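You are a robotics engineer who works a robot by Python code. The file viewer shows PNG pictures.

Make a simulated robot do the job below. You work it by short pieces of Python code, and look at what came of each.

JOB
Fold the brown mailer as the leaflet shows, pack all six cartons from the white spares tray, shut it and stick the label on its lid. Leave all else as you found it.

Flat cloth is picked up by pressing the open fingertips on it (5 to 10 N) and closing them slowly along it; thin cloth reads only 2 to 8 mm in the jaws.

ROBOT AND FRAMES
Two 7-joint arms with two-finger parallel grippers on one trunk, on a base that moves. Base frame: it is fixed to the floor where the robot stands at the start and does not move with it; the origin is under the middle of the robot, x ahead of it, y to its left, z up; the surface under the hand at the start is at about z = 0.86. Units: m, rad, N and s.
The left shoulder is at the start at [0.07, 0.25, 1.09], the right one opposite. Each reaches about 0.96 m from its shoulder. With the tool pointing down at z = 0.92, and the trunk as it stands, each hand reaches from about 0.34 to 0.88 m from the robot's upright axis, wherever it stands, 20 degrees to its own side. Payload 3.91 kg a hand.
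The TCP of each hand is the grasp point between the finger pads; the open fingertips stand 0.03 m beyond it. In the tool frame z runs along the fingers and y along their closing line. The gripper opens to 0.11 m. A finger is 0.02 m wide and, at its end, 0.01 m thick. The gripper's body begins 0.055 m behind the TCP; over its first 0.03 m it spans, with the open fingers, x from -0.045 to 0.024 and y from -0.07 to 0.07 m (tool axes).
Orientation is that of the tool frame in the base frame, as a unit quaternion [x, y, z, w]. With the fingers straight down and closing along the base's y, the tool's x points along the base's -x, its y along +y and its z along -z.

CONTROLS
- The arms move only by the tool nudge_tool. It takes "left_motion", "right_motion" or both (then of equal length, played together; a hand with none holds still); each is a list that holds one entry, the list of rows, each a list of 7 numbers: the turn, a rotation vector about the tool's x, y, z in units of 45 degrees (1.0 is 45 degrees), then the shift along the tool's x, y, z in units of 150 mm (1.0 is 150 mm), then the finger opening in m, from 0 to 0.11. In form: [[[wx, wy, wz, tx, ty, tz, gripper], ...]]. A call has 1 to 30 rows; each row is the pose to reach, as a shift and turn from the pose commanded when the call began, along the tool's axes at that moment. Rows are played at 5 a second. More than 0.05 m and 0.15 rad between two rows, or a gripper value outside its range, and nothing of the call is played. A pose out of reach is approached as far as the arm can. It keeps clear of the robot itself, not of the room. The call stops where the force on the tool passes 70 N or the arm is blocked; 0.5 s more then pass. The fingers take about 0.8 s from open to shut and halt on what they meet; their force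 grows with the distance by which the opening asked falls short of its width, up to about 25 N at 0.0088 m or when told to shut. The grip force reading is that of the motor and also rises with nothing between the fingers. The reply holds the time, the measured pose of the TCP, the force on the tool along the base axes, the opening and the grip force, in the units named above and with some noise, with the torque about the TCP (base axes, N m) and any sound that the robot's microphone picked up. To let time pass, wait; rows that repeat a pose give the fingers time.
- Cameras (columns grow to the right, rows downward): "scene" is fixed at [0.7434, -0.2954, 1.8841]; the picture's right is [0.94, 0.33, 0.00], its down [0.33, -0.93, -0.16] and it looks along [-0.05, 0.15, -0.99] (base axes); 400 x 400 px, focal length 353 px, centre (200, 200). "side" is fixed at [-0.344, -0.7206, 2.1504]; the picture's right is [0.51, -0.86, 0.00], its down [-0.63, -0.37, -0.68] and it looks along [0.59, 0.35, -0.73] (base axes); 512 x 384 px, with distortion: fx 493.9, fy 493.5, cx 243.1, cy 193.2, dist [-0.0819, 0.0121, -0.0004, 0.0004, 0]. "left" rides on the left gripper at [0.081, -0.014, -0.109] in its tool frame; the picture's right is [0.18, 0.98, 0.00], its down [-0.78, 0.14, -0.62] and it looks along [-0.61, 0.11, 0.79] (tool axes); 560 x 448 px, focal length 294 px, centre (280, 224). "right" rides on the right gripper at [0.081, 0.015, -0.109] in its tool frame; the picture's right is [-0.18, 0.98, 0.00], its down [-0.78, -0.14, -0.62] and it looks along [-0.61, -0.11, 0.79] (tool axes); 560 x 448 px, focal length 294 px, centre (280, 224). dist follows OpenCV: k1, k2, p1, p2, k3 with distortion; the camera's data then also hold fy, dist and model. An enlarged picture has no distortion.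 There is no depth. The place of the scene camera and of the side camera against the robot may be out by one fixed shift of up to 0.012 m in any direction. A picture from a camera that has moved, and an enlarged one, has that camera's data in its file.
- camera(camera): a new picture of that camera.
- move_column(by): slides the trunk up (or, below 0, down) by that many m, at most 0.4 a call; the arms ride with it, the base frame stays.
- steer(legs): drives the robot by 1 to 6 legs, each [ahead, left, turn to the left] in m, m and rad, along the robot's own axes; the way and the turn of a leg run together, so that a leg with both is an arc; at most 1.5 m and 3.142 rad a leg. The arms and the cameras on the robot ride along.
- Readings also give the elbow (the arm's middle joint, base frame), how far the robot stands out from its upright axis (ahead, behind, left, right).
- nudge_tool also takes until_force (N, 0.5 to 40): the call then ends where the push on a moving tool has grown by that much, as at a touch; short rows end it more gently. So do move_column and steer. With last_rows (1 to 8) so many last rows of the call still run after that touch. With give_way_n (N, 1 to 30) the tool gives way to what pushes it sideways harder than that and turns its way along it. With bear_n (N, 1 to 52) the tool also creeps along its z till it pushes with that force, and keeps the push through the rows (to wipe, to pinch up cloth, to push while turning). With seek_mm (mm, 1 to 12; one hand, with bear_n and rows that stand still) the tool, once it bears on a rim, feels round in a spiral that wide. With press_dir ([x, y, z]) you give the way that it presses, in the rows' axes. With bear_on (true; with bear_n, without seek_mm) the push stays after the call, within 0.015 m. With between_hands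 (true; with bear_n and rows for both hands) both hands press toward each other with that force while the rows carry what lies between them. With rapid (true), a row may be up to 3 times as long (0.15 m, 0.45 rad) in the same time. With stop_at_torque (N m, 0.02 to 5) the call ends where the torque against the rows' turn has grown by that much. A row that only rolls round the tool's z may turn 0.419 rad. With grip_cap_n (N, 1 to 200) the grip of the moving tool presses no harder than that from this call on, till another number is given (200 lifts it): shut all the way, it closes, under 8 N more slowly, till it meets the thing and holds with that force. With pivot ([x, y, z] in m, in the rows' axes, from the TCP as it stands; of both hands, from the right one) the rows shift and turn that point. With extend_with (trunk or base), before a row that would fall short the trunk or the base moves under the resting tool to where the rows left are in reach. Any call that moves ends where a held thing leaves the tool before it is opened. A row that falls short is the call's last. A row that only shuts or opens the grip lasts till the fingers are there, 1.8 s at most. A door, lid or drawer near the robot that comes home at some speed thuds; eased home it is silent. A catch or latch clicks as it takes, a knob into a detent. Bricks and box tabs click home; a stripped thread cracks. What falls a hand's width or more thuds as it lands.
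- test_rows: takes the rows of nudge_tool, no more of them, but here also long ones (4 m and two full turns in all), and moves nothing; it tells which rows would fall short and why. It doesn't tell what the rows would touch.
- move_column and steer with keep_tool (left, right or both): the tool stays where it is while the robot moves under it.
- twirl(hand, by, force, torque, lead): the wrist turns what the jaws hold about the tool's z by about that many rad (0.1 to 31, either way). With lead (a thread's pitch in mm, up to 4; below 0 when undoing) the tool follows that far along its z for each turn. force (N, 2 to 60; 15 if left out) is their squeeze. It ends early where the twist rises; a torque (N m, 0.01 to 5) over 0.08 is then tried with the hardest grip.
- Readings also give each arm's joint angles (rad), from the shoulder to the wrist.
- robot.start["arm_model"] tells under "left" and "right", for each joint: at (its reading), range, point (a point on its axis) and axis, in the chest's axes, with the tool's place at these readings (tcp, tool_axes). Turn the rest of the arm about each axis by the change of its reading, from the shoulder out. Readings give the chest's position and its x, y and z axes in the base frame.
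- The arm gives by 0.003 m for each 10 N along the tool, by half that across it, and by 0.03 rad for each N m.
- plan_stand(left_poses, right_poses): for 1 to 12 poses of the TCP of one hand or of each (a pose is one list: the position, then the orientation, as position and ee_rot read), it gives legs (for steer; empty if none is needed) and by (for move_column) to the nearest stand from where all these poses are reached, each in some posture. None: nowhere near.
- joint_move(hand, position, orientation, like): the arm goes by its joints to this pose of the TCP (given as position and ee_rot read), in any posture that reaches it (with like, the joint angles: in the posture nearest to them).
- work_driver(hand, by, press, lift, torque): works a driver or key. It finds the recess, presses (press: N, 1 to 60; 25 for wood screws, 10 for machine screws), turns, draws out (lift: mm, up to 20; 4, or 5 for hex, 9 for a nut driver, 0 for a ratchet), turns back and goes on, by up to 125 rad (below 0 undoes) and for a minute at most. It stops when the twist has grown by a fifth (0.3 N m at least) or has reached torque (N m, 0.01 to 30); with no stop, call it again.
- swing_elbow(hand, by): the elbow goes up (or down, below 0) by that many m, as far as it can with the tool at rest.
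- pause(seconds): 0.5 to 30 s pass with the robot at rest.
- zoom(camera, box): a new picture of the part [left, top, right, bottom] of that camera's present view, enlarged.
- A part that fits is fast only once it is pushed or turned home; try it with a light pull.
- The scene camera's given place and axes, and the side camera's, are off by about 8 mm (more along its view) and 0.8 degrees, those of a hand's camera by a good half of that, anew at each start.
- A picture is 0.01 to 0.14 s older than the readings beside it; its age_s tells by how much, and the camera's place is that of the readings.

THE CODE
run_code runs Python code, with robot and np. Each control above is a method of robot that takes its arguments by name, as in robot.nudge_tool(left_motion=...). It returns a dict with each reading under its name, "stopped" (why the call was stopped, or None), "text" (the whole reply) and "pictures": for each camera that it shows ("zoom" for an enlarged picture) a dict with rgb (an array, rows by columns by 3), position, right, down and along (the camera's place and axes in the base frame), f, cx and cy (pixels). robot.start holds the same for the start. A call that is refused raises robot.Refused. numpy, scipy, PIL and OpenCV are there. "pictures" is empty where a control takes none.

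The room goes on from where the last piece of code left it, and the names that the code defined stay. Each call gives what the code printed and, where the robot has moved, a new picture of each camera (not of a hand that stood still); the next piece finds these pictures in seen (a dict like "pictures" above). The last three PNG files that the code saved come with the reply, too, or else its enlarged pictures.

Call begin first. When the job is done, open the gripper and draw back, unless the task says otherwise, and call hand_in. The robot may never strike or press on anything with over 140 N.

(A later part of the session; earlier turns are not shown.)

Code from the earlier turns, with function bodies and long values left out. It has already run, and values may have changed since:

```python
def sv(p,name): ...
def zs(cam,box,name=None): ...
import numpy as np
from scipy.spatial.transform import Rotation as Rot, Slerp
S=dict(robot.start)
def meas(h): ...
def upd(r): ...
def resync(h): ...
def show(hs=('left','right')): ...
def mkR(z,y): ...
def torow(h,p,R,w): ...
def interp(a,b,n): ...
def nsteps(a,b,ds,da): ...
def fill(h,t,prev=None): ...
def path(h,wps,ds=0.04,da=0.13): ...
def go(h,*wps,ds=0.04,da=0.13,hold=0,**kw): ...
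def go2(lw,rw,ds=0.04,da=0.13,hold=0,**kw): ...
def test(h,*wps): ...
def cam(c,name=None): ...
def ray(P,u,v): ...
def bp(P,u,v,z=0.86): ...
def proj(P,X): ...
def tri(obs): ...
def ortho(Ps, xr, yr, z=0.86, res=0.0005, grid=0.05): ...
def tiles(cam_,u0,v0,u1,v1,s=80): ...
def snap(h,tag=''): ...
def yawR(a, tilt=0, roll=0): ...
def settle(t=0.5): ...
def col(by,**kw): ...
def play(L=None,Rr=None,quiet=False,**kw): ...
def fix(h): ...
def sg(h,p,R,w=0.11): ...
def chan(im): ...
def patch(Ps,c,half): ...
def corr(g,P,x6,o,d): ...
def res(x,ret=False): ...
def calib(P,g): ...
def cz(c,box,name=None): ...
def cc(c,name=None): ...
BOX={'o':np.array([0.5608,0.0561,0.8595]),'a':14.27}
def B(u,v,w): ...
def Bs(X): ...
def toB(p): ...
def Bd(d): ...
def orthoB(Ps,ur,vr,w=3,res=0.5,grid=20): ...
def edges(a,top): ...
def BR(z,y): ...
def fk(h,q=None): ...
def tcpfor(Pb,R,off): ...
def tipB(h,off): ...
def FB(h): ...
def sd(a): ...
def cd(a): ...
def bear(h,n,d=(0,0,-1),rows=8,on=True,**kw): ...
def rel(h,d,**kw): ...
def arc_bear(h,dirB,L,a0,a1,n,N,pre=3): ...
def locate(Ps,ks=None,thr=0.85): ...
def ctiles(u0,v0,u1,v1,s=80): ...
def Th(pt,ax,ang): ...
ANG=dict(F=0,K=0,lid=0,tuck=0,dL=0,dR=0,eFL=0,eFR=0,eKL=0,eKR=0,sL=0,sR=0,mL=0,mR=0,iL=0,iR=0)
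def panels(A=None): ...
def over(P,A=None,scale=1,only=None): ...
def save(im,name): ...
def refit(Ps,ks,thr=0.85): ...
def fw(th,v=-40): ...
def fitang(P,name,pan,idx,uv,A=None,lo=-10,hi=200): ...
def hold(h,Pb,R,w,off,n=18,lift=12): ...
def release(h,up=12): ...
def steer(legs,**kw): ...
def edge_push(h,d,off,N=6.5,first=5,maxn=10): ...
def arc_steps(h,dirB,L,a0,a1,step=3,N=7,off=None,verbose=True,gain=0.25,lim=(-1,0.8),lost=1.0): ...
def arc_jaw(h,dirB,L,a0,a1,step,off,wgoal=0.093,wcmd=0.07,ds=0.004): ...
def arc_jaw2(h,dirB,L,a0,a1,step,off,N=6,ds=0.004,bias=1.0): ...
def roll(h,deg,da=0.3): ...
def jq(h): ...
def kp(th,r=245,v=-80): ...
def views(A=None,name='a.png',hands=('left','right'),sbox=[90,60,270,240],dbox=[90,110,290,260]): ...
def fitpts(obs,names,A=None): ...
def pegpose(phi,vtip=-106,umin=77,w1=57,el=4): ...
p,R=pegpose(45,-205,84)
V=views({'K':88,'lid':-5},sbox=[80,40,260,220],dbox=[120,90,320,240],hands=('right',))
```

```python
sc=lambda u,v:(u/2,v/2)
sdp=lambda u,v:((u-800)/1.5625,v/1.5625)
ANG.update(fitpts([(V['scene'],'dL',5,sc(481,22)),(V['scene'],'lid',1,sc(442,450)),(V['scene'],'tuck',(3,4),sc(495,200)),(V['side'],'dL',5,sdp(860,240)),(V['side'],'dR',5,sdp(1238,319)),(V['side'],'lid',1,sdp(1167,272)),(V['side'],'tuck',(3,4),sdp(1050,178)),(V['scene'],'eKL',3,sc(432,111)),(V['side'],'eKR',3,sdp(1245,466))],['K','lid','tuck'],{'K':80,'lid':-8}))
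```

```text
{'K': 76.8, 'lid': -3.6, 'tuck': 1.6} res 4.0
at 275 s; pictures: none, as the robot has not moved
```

```python
RH=BR([0,cd(6),-sd(6)],[1,0,0]); TIP=(0,0,30)
def kq(th,r=95,v=-100):  # finger centre 14 mm behind the panel
    return (74.5+r*cd(th)+15*sd(th),v,2+r*sd(th)-15*cd(th))
go('right',(B(110,-260,170),RH,0.0),(tcpfor(kq(66,95,-200),RH,TIP),),(tcpfor(kq(66),RH,TIP),),ds=0.03); jq('right')
for seg in ([75,85,95],[105,115,122],[129]):
    go('right',*[(tcpfor(kq(t),RH,TIP),) for t in seg],ds=0.008,hold=2); print(seg[-1],FB('right').round(1),FB('left').round(1))
V=views({'K':128,'lid':5},sbox=[60,40,240,220],dbox=[120,130,320,280],hands=None)
go('right',*[(tcpfor(kq(t),RH,TIP),) for t in (120,105,90,75,66)],ds=0.012,hold=2)
V2=views({'K':88,'lid':0},sbox=[80,40,260,220],dbox=[120,90,320,240],hands=None,name='b.png')
```

```text
right q [0.775, 0.948, -1.196, 1.457, -0.349, 1.038, -1.899] elbow,wrist [[-187.0, -475.0, 237.0], [123.0, -318.0, 109.0]]
95 [-0.4  0.1 -0.9] [-2.3  0.7 27.3]
122 [ 1.6 -0.9  0.4] [-3.3  1.1 28.5]
129 [ 1.3 -0.   0.5] [-3.3  1.8 28.4]
at 288 s; pictures: scene, right, side, a.png, b.png
```

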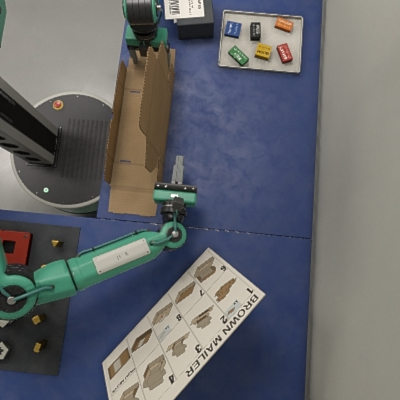

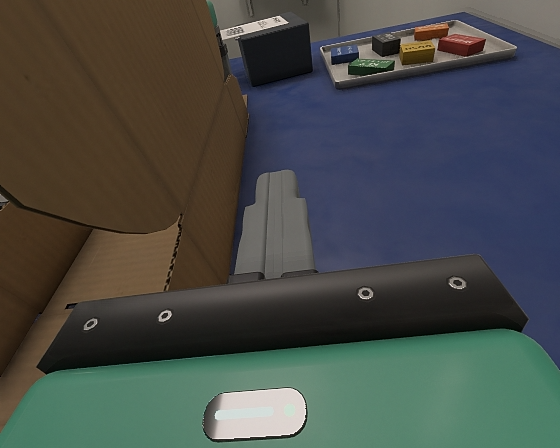

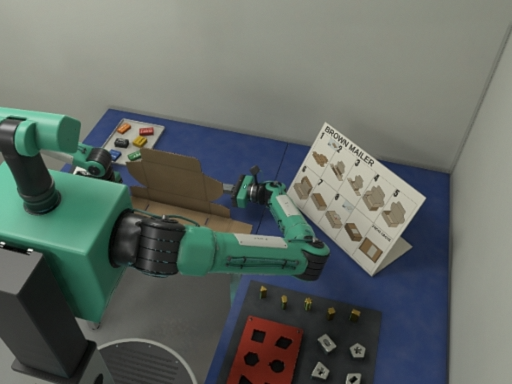

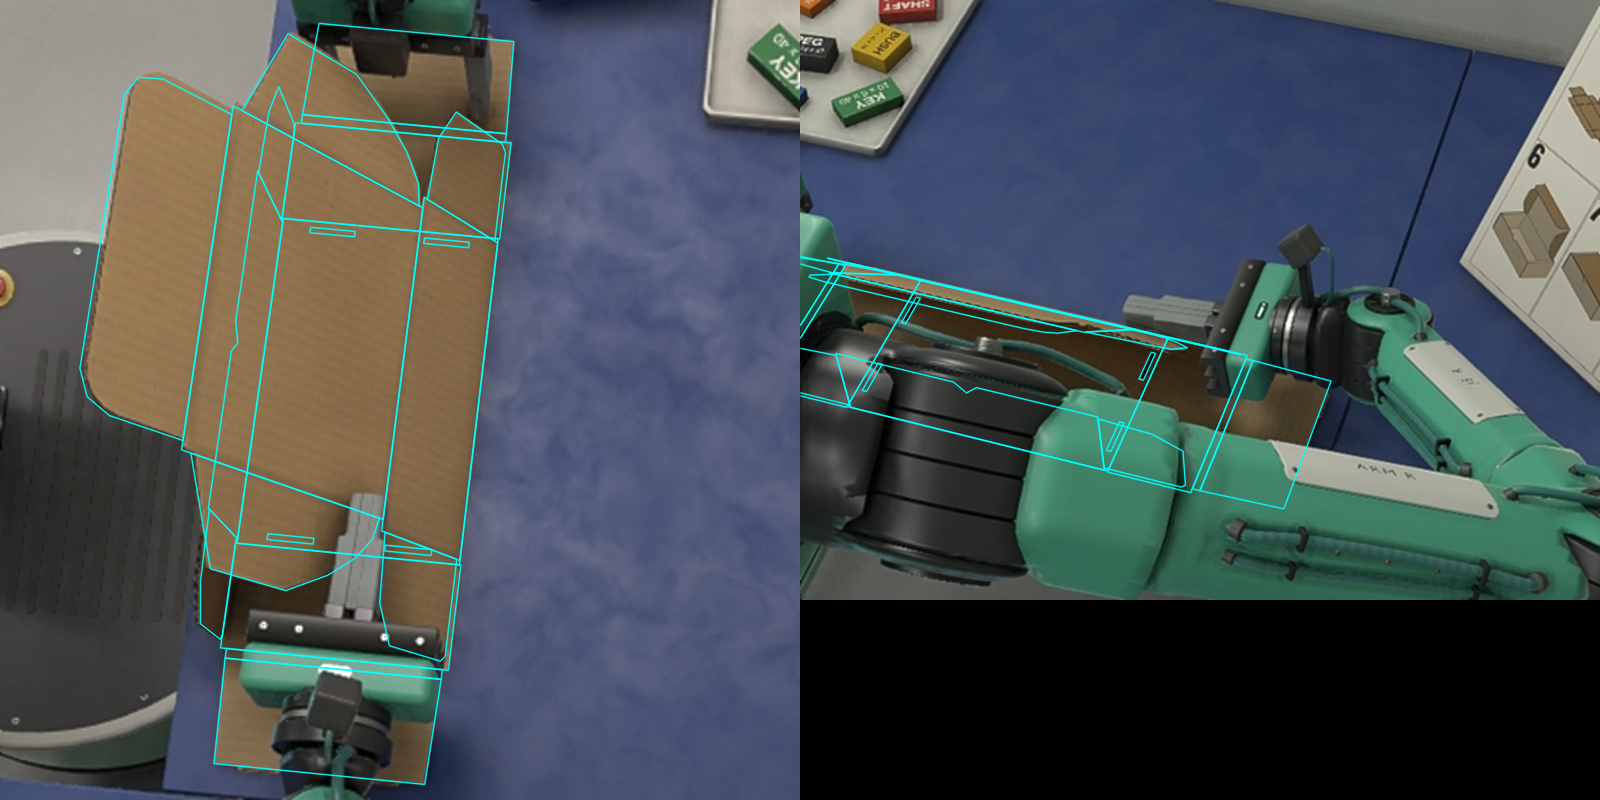

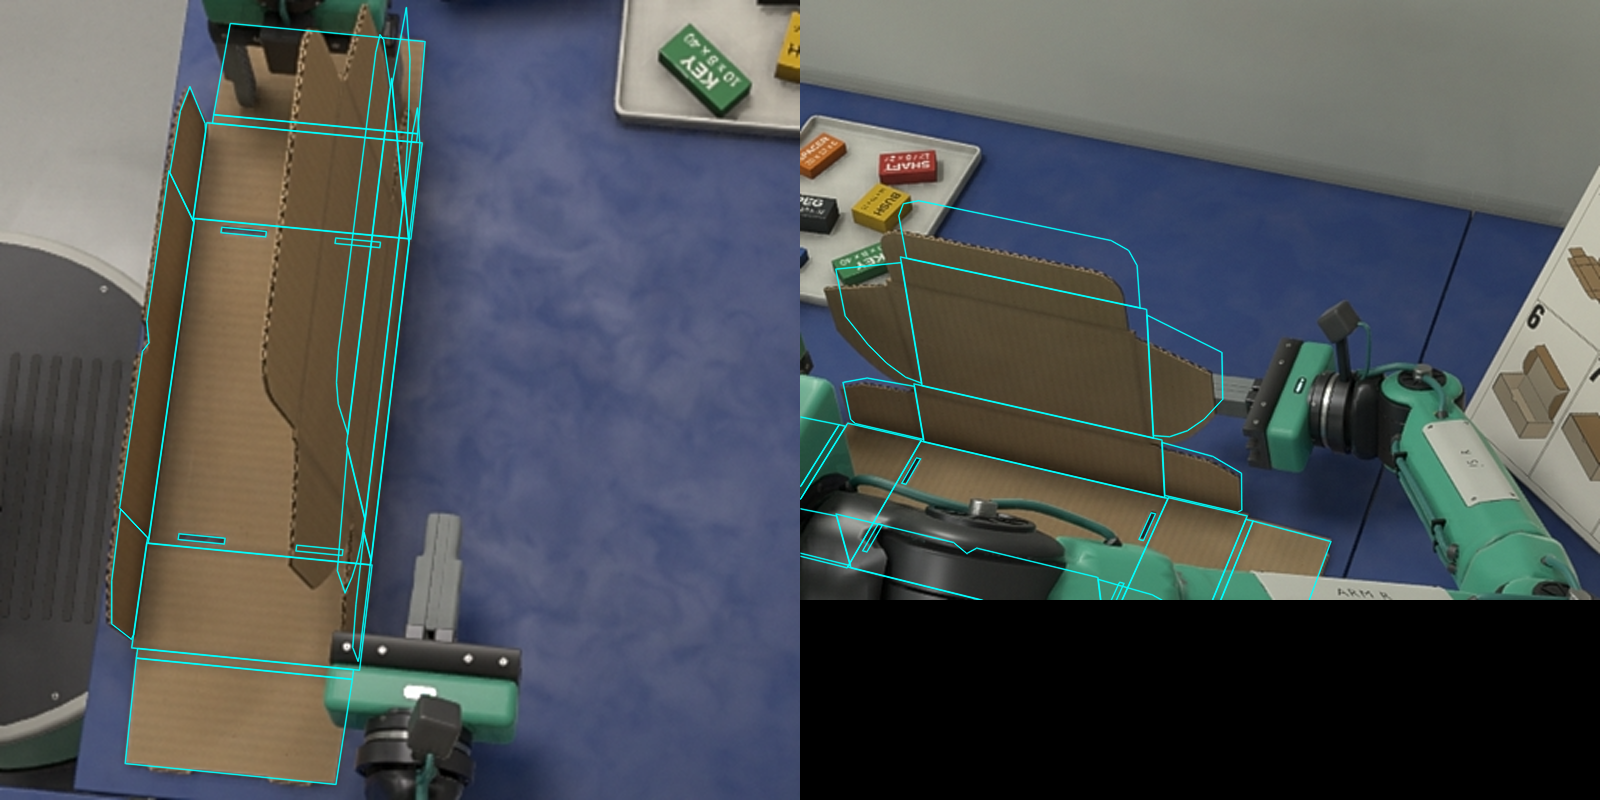

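```python
go('right',(tcpfor(kq(66,95,-205),RH,TIP),),ds=0.03)
p,R=pegpose(35,-205,80)
go('right',(p+[0,0,0.02],R,0.11),(p,R),hold=2); fix('right')
go('right',pegpose(35,-106,80),ds=0.012,hold=1); print(FB('right'))
for phis in ((25,15,5),(-5,-15),(-22,-28)):
    go('right',*[pegpose(ph,-106,70,w1=57+min(0,ph)*0.15) for ph in phis],ds=0.008,da=0.08,hold=2); print(phis[-1],FB('right').round(1),S['right_torque'],FB('left').round(1),S['right_width'])
    if np.linalg.norm(FB('right'))>12: break
V=views({'K':88,'lid':-45},sbox=[80,40,260,220],dbox=[120,90,320,240],hands=None,name='b.png')
go('right',*[pegpose(ph,-106,u) for ph,u in((-15,70),(0,72),(15,76),(25,86))],ds=0.008,da=0.08,hold=2); print(FB('right').round(1))
go('right',pegpose(25,-200,86),ds=0.02)
go('right',(B(40,-300,200),))
refit(ctiles(90,70,200,240),['sl1','sl2','sr1','sr2','Lw_b','Lw_f','Rw_b','Rw_f'],thr=0.75)
V=views({'K':88,'lid':-12},sbox=[80,40,260,220],dbox=[120,90,320,240],hands=None)
```

```text
[-0.5333 -0.075   0.    ]
5 [ 3.9  0.6 -0.3] [0.09, -0.41, -0.05] [-3.5  0.9 28.2] 0.1101
-15 [ 5.6 -1.4 -0.2] [0.04, -0.6, -0.06] [-4.4  0.7 29.1] 0.1093
-28 [ 5.8 -2.4  0. ] [0.12, -0.63, -0.07] [-5.   1.2 28.1] 0.109
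[-0.5  0.6  0.1]
refit 5 of 6 shift [-7.6 -0.3] turn -1.88 err 0.4 {'o': array([0.4492, 0.0232, 0.8595]), 'a': np.float64(11.916794536754486)}
at 305 s; pictures: scene, right, side, b.png, a.png
```

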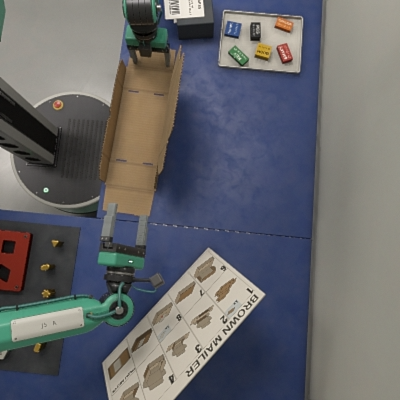

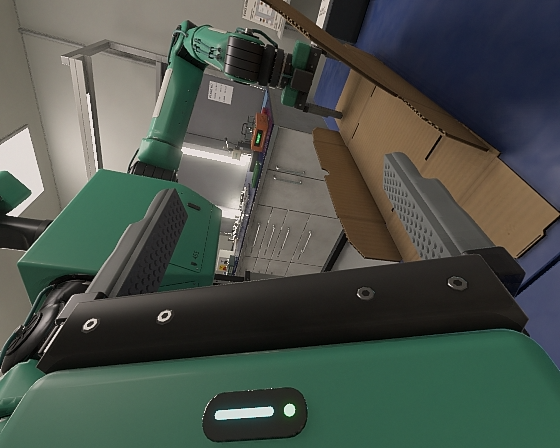

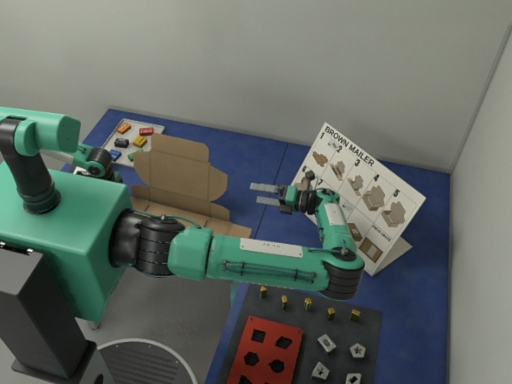

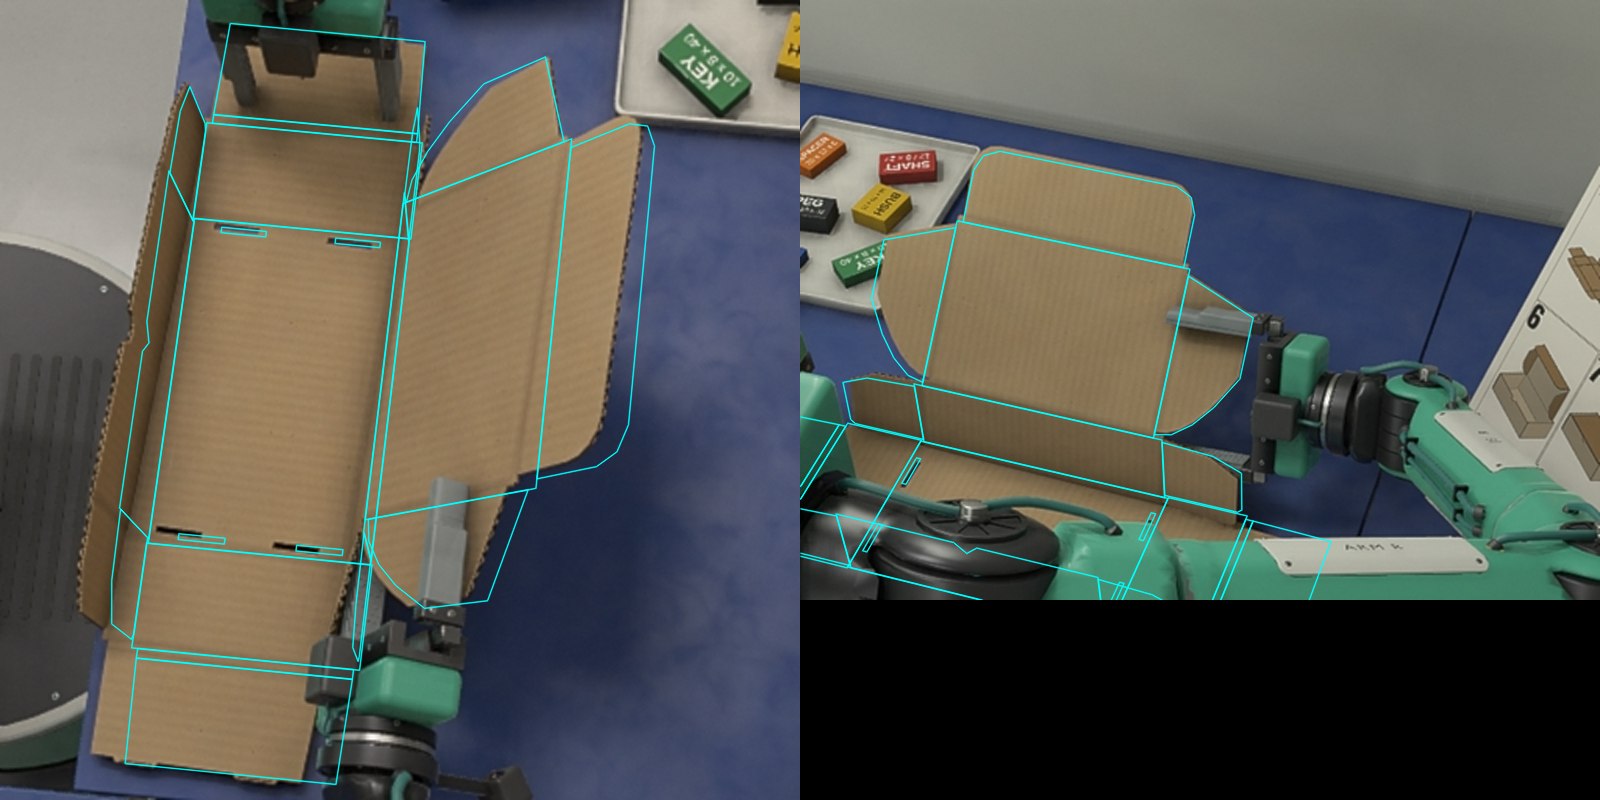

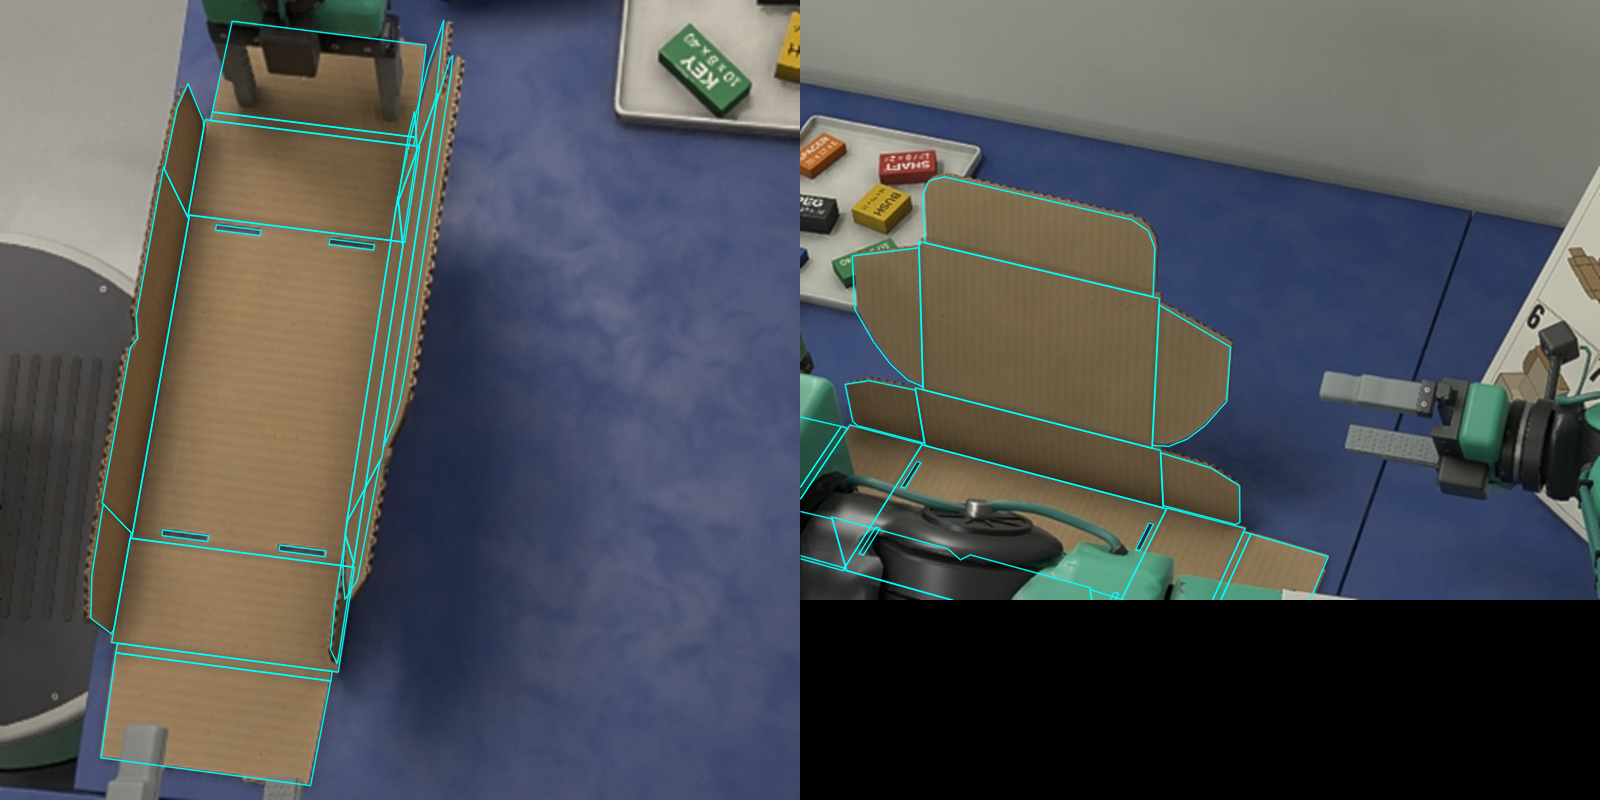

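```python
ANG.update(K=87,lid=-13,tuck=1)
def earR(sv,el=25): return BR([0,-sv*cd(el),-sd(el)],[-sv,0,0])
print(earR(-1).as_matrix()[:,0],earR(1).as_matrix()[:,0])
def ep(su,sv,a,b,w=28): return (su*(74.5-a),sv*(113+b),w)
EP=[(-11.5,52),(5,52),(20,42),(32,27),(40,10),(43,-5),(42,-16),(40,-24)]
def fold_ear(h,su,sv,pts=EP,first=True):
    R=earR(sv)
    if first:
        go(h,(tcpfor(ep(su,sv,-26,100,50),R,TIP),R,0.0),hold=1); fix(h)
        go(h,(tcpfor(ep(su,sv,-26,52),R,TIP),),ds=0.015)
    for seg in (pts[:3],pts[3:]):
        go(h,*[(tcpfor(ep(su,sv,*x),R,TIP),) for x in seg],ds=0.006,hold=2); print(tipB(h,TIP).round(1),FB(h).round(1))
    P1=cc(h)
    go(h,*[(tcpfor(ep(su,sv,*x),R,TIP),) for x in((43,-5),(43,20),(43,45))],ds=0.01,hold=2)
    return P1,cc(h)
P1,P2=fold_ear('right',1,-1); jq('right')
save(np.hstack([over(P1,{'eKR':134},1.5),over(P2,{'eKR':90},1.5)]),'a.png')
V=views({'eKR':90},sbox=[90,110,210,230],dbox=[150,150,290,255],hands=None,name='b.png')
```

```text
[-0.0873  0.4135  0.9063] [ 0.0873 -0.4135  0.9063]
[  56.2 -156.2   26.7] [ 1.   0.4 -0.4]
[ 35.2 -89.   25.9] [-0.2 -2.3  0.3]
right q [0.702, 1.237, -1.302, 1.773, -0.569, 0.81, -1.84] elbow,wrist [[-240.0, -543.0, 298.0], [28.0, -359.0, 121.0]]
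at 318 s; pictures: scene, right, side, a.png, b.png
```

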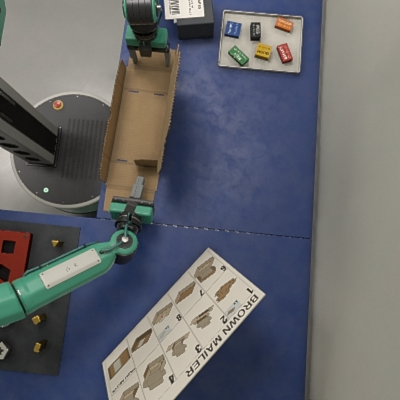

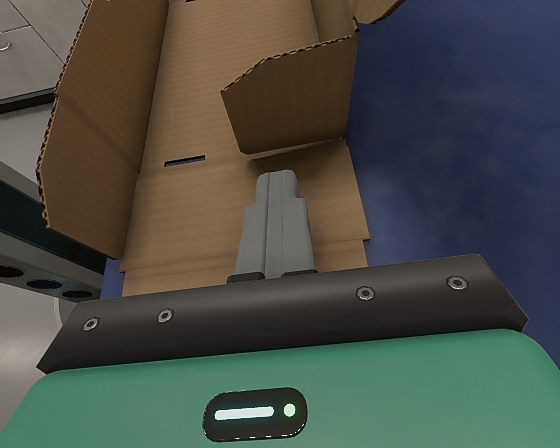

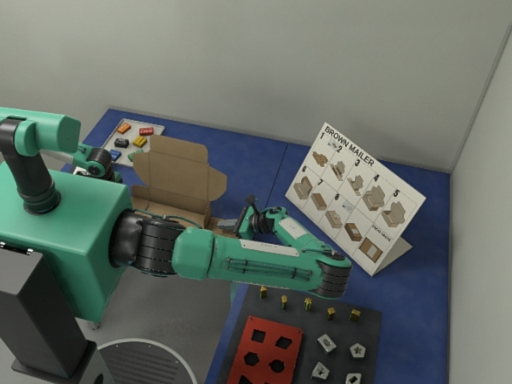

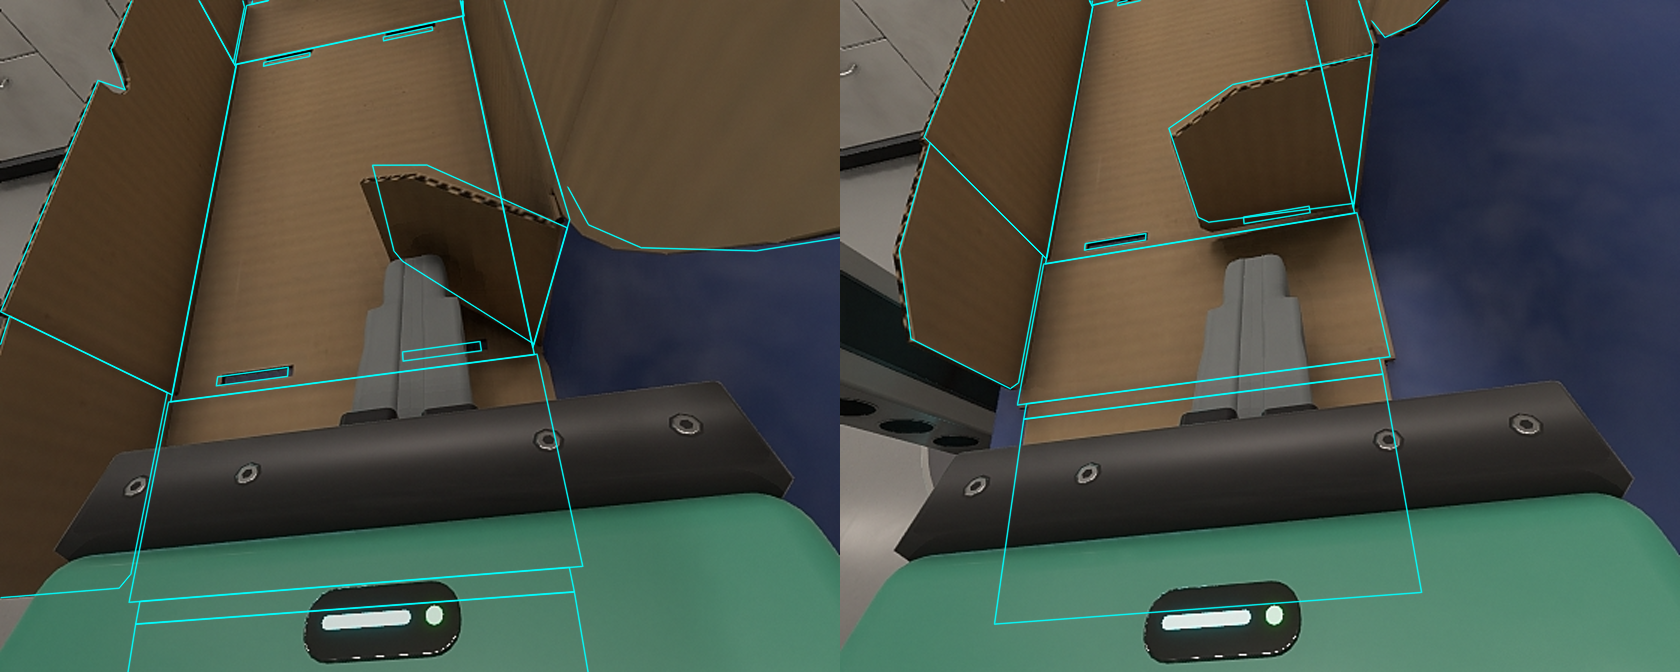

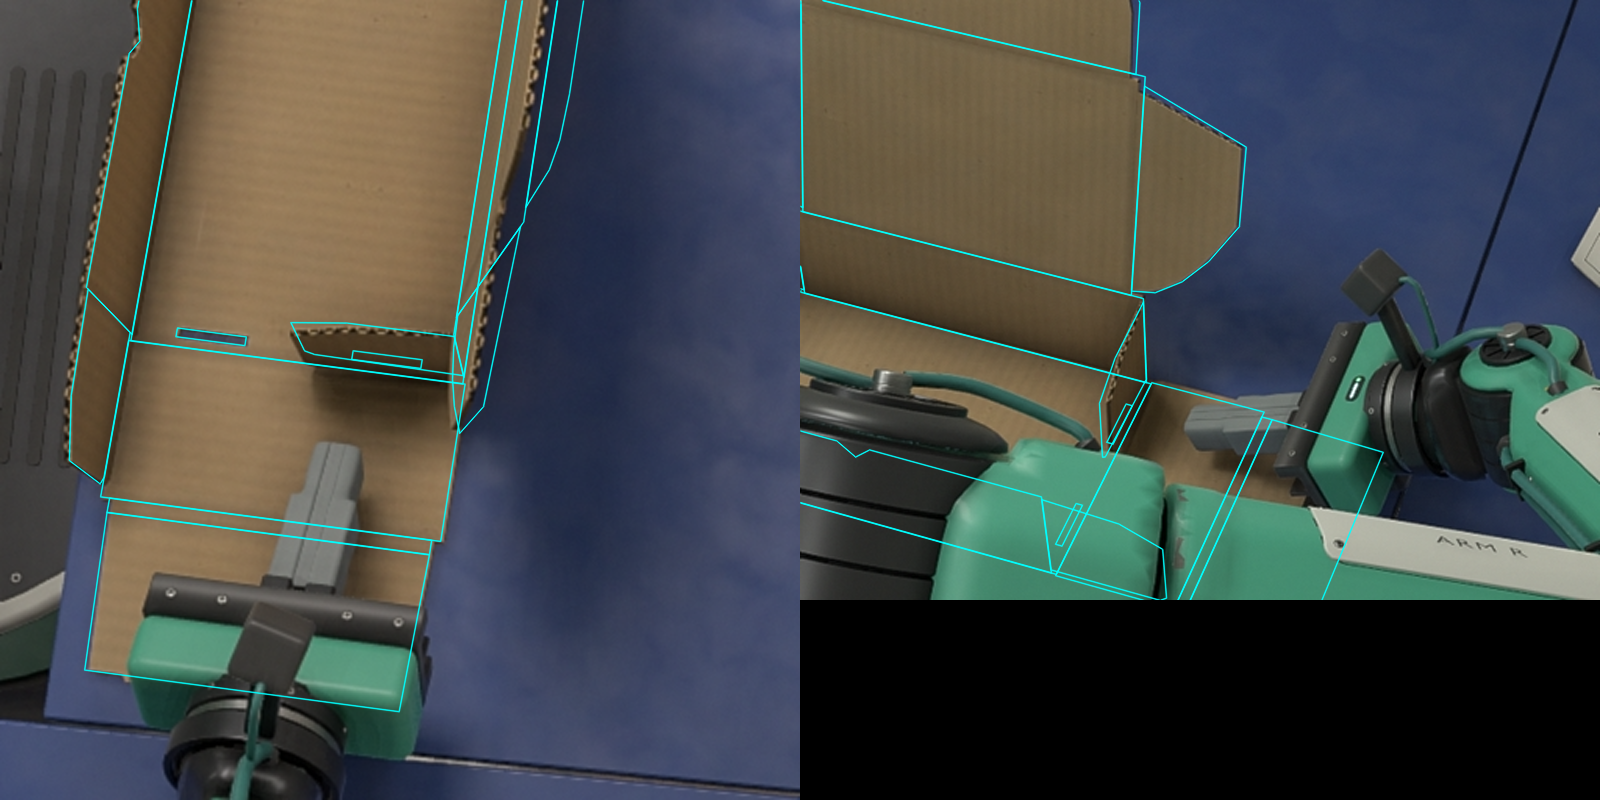

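```python
ANG.update(K=89,lid=-12)
EP=[(-11.5,52),(5,52),(20,42),(32,27),(40,10),(43,-5),(42,-16),(40,-24),(37,-30)]
P1,P2=fold_ear('right',1,-1,EP[4:],first=False)
go('right',(tcpfor(ep(1,-1,43,100,50),earR(-1),TIP),))
P3,P4=fold_ear('right',-1,-1,EP); jq('right')
A={'eKR':95,'eFR':95}
save(np.vstack([np.hstack([over(P1,{'eKR':137},1.25),over(P2,{'eKR':95},1.25)]),np.hstack([over(P3,{'eFR':137,'eKR':95},1.25),over(P4,A,1.25)])]),'a.png')
V=views(A,sbox=[90,110,210,230],dbox=[150,150,290,255],hands=None,name='b.png')
```

```text
[ 33.4 -97.   26.7] [ 0.4 -0.8 -0.6]
[ 38.9 -82.   26.2] [ 0.6 -1.9  0.1]
[ -49.3 -156.2   25.3] [-0.2 -1.1  0.9]
[-33.6 -85.7  23.5] [-0.1 -2.   0. ]
right q [0.644, 1.34, -1.347, 1.92, -0.524, 0.73, -1.925] elbow,wrist [[-269.0, -557.0, 319.0], [-30.0, -358.0, 118.0]]
at 338 s; pictures: scene, right, side, a.png, b.png
```

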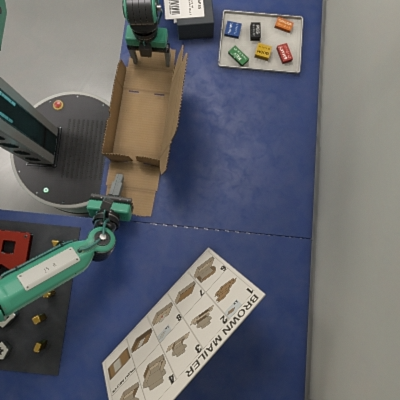

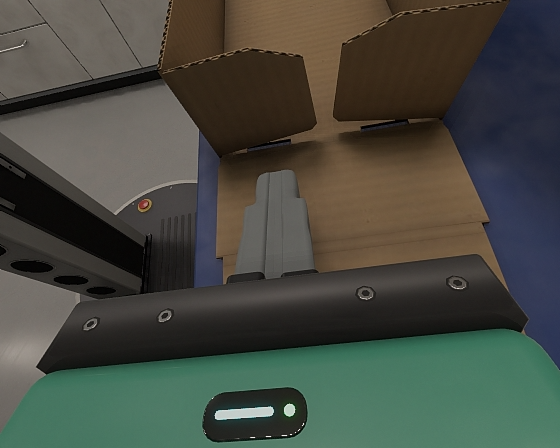

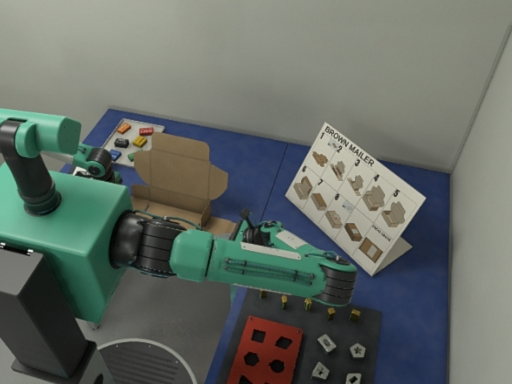

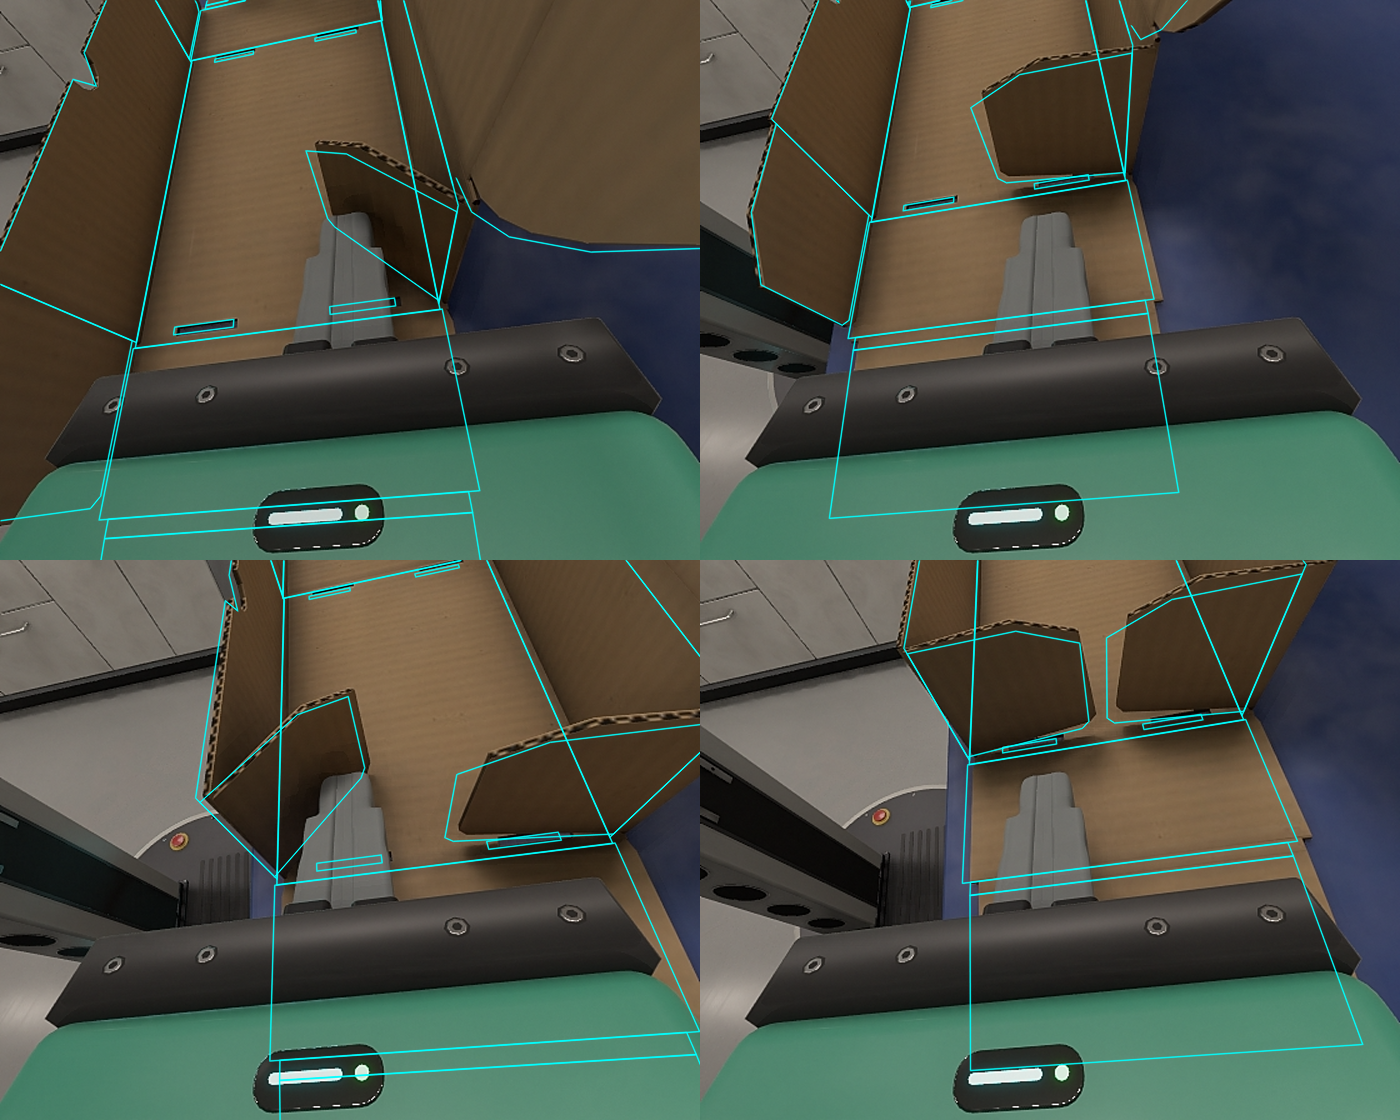

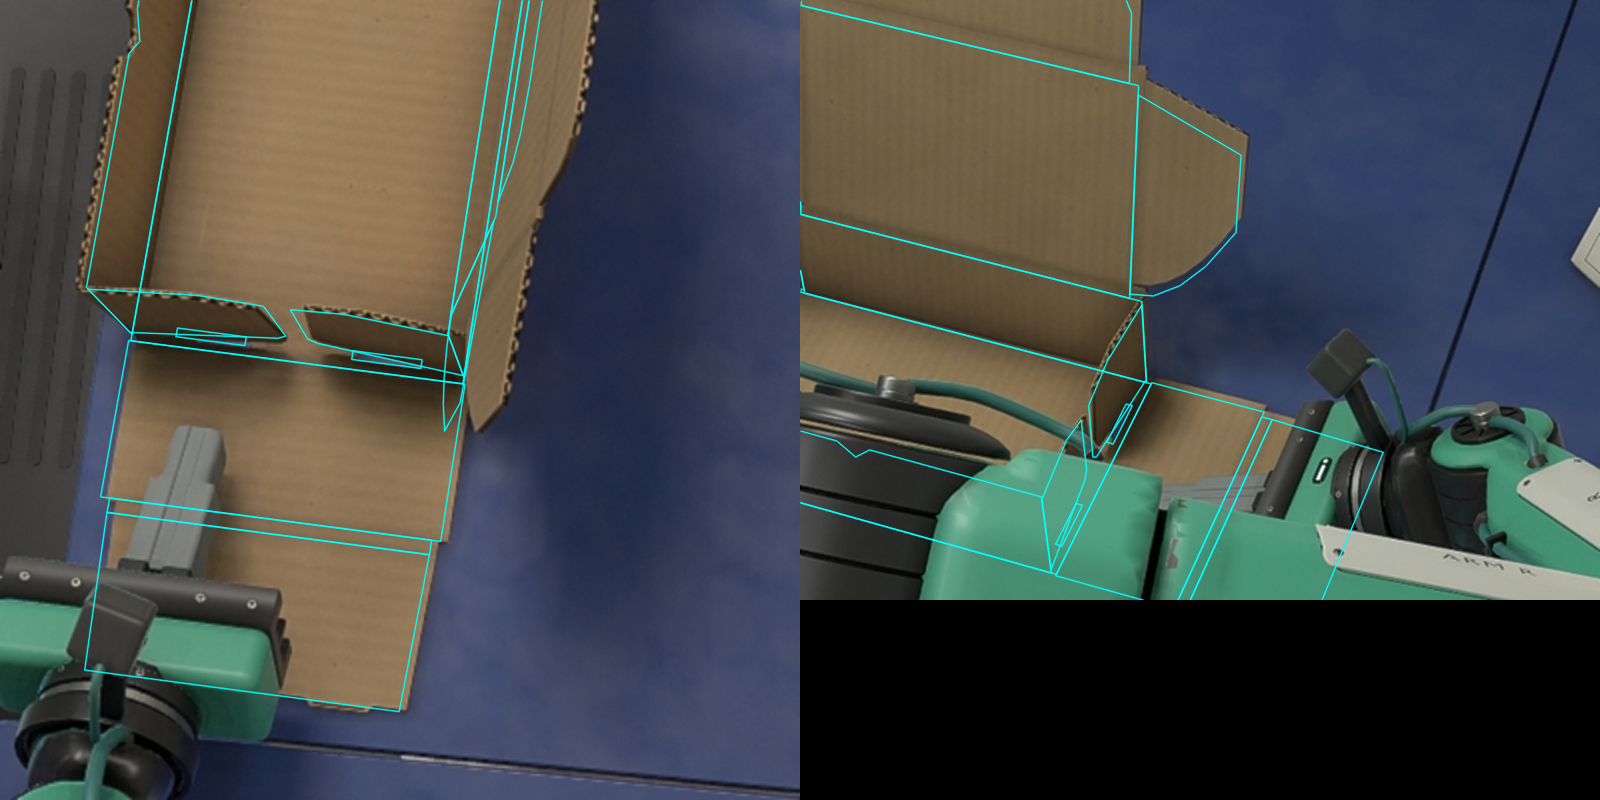

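```python
ANG.update(K=84,F=86,lid=-12,eKR=95,eFR=95)
RHd=BR([0,0,-1],[1,0,0])
go('right',(tcpfor((-30,-225,90),earR(-1),TIP),),(B(0,-240,130),BR([0,cd(60),-sd(60)],[1,0,0]),0.09),(B(0,-228,80),RHd))
hold('right',(0,-228),RHd,0.09,(0,0,30),n=25); jq('right')
release('left'); go('left',(B(-20,215,150),))
RE=BR([sd(35),0,-cd(35)],[0,1,0])
go('left',(tcpfor((40,190,130),RE,TIP),RE,0.0)); jq('left')
refit(ctiles(90,30,200,240),['sl1','sl2','Lw_b','Lw_f','Rw_b','Rw_f','nL'],thr=0.75)
def fpts(n=30):
    pts=[]
    for s in np.linspace(0,80,41):
        hy=10 if s<24 else 15
        for x in(-10,0,10):
            for y in(-hy,0,hy): pts.append((x,y,-s))
    return np.array(pts,float)
FP=fpts()
def toBv(V): return Rot.from_euler('z',-BOX['a'],degrees=True).apply(V)
def ear_tip(su,sv,al,R,r=52,w=42):
    hinge=np.array([su*74.5,sv*113,0]); e=np.array([-su*sd(al),sv*cd(al),0]); n=np.array([su*cd(al),sv*sd(al),0])
    Q=toBv(R.apply(FP))
    for d in np.arange(45,-10,-0.5):
        c=hinge+e*r+n*d+[0,0,w]; X=c+Q-hinge; rr=X@e
        top=np.interp(rr,[0,45,70],[70.5,67.5,55])
        m=(rr>0)&(rr<70)&(X[:,2]<top)
        if ((X@n)[m]<1.5).any(): return c
for al in(0,30,60,90,120,138): print(al,ear_tip(1,1,al,RE).round(),ear_tip(-1,1,al,RE).round())
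V=views(None,sbox=[90,30,210,150],dbox=[90,130,230,235],hands=('left',))
```

```text
hold right [   3.7 -229.     2.3] [-4.9 -3.2 24.3]
right q [0.909, 1.169, -1.358, 2.119, -1.997, 1.368, -0.548] elbow,wrist [[-202.0, -529.0, 307.0], [1.0, -230.0, 224.0]]
left q [1.351, 0.621, -1.716, 2.313, 0.651, -1.56, 1.696] elbow,wrist [[-77.0, 557.0, 335.0], [-90.0, 189.0, 300.0]]
refit 3 of 5 shift [2.2 0.5] turn 0.51 err 0.4 {'o': array([0.4513, 0.0241, 0.8595]), 'a': np.float64(12.427957593745953)}
0 [106. 165.  42.] [-84. 165.  42.]
30 [ 76. 174.  42.] [-60. 165.  42.]
60 [ 42. 161.  42.] [-36. 151.  42.]
90 [ 22. 124.  42.] [-22. 129.  42.]
120 [22. 99. 42.] [-15. 112.  42.]
138 [29. 84. 42.] [-15.  97.  42.]
at 350 s; pictures: scene, right, left, side, a.png, ha.png
```

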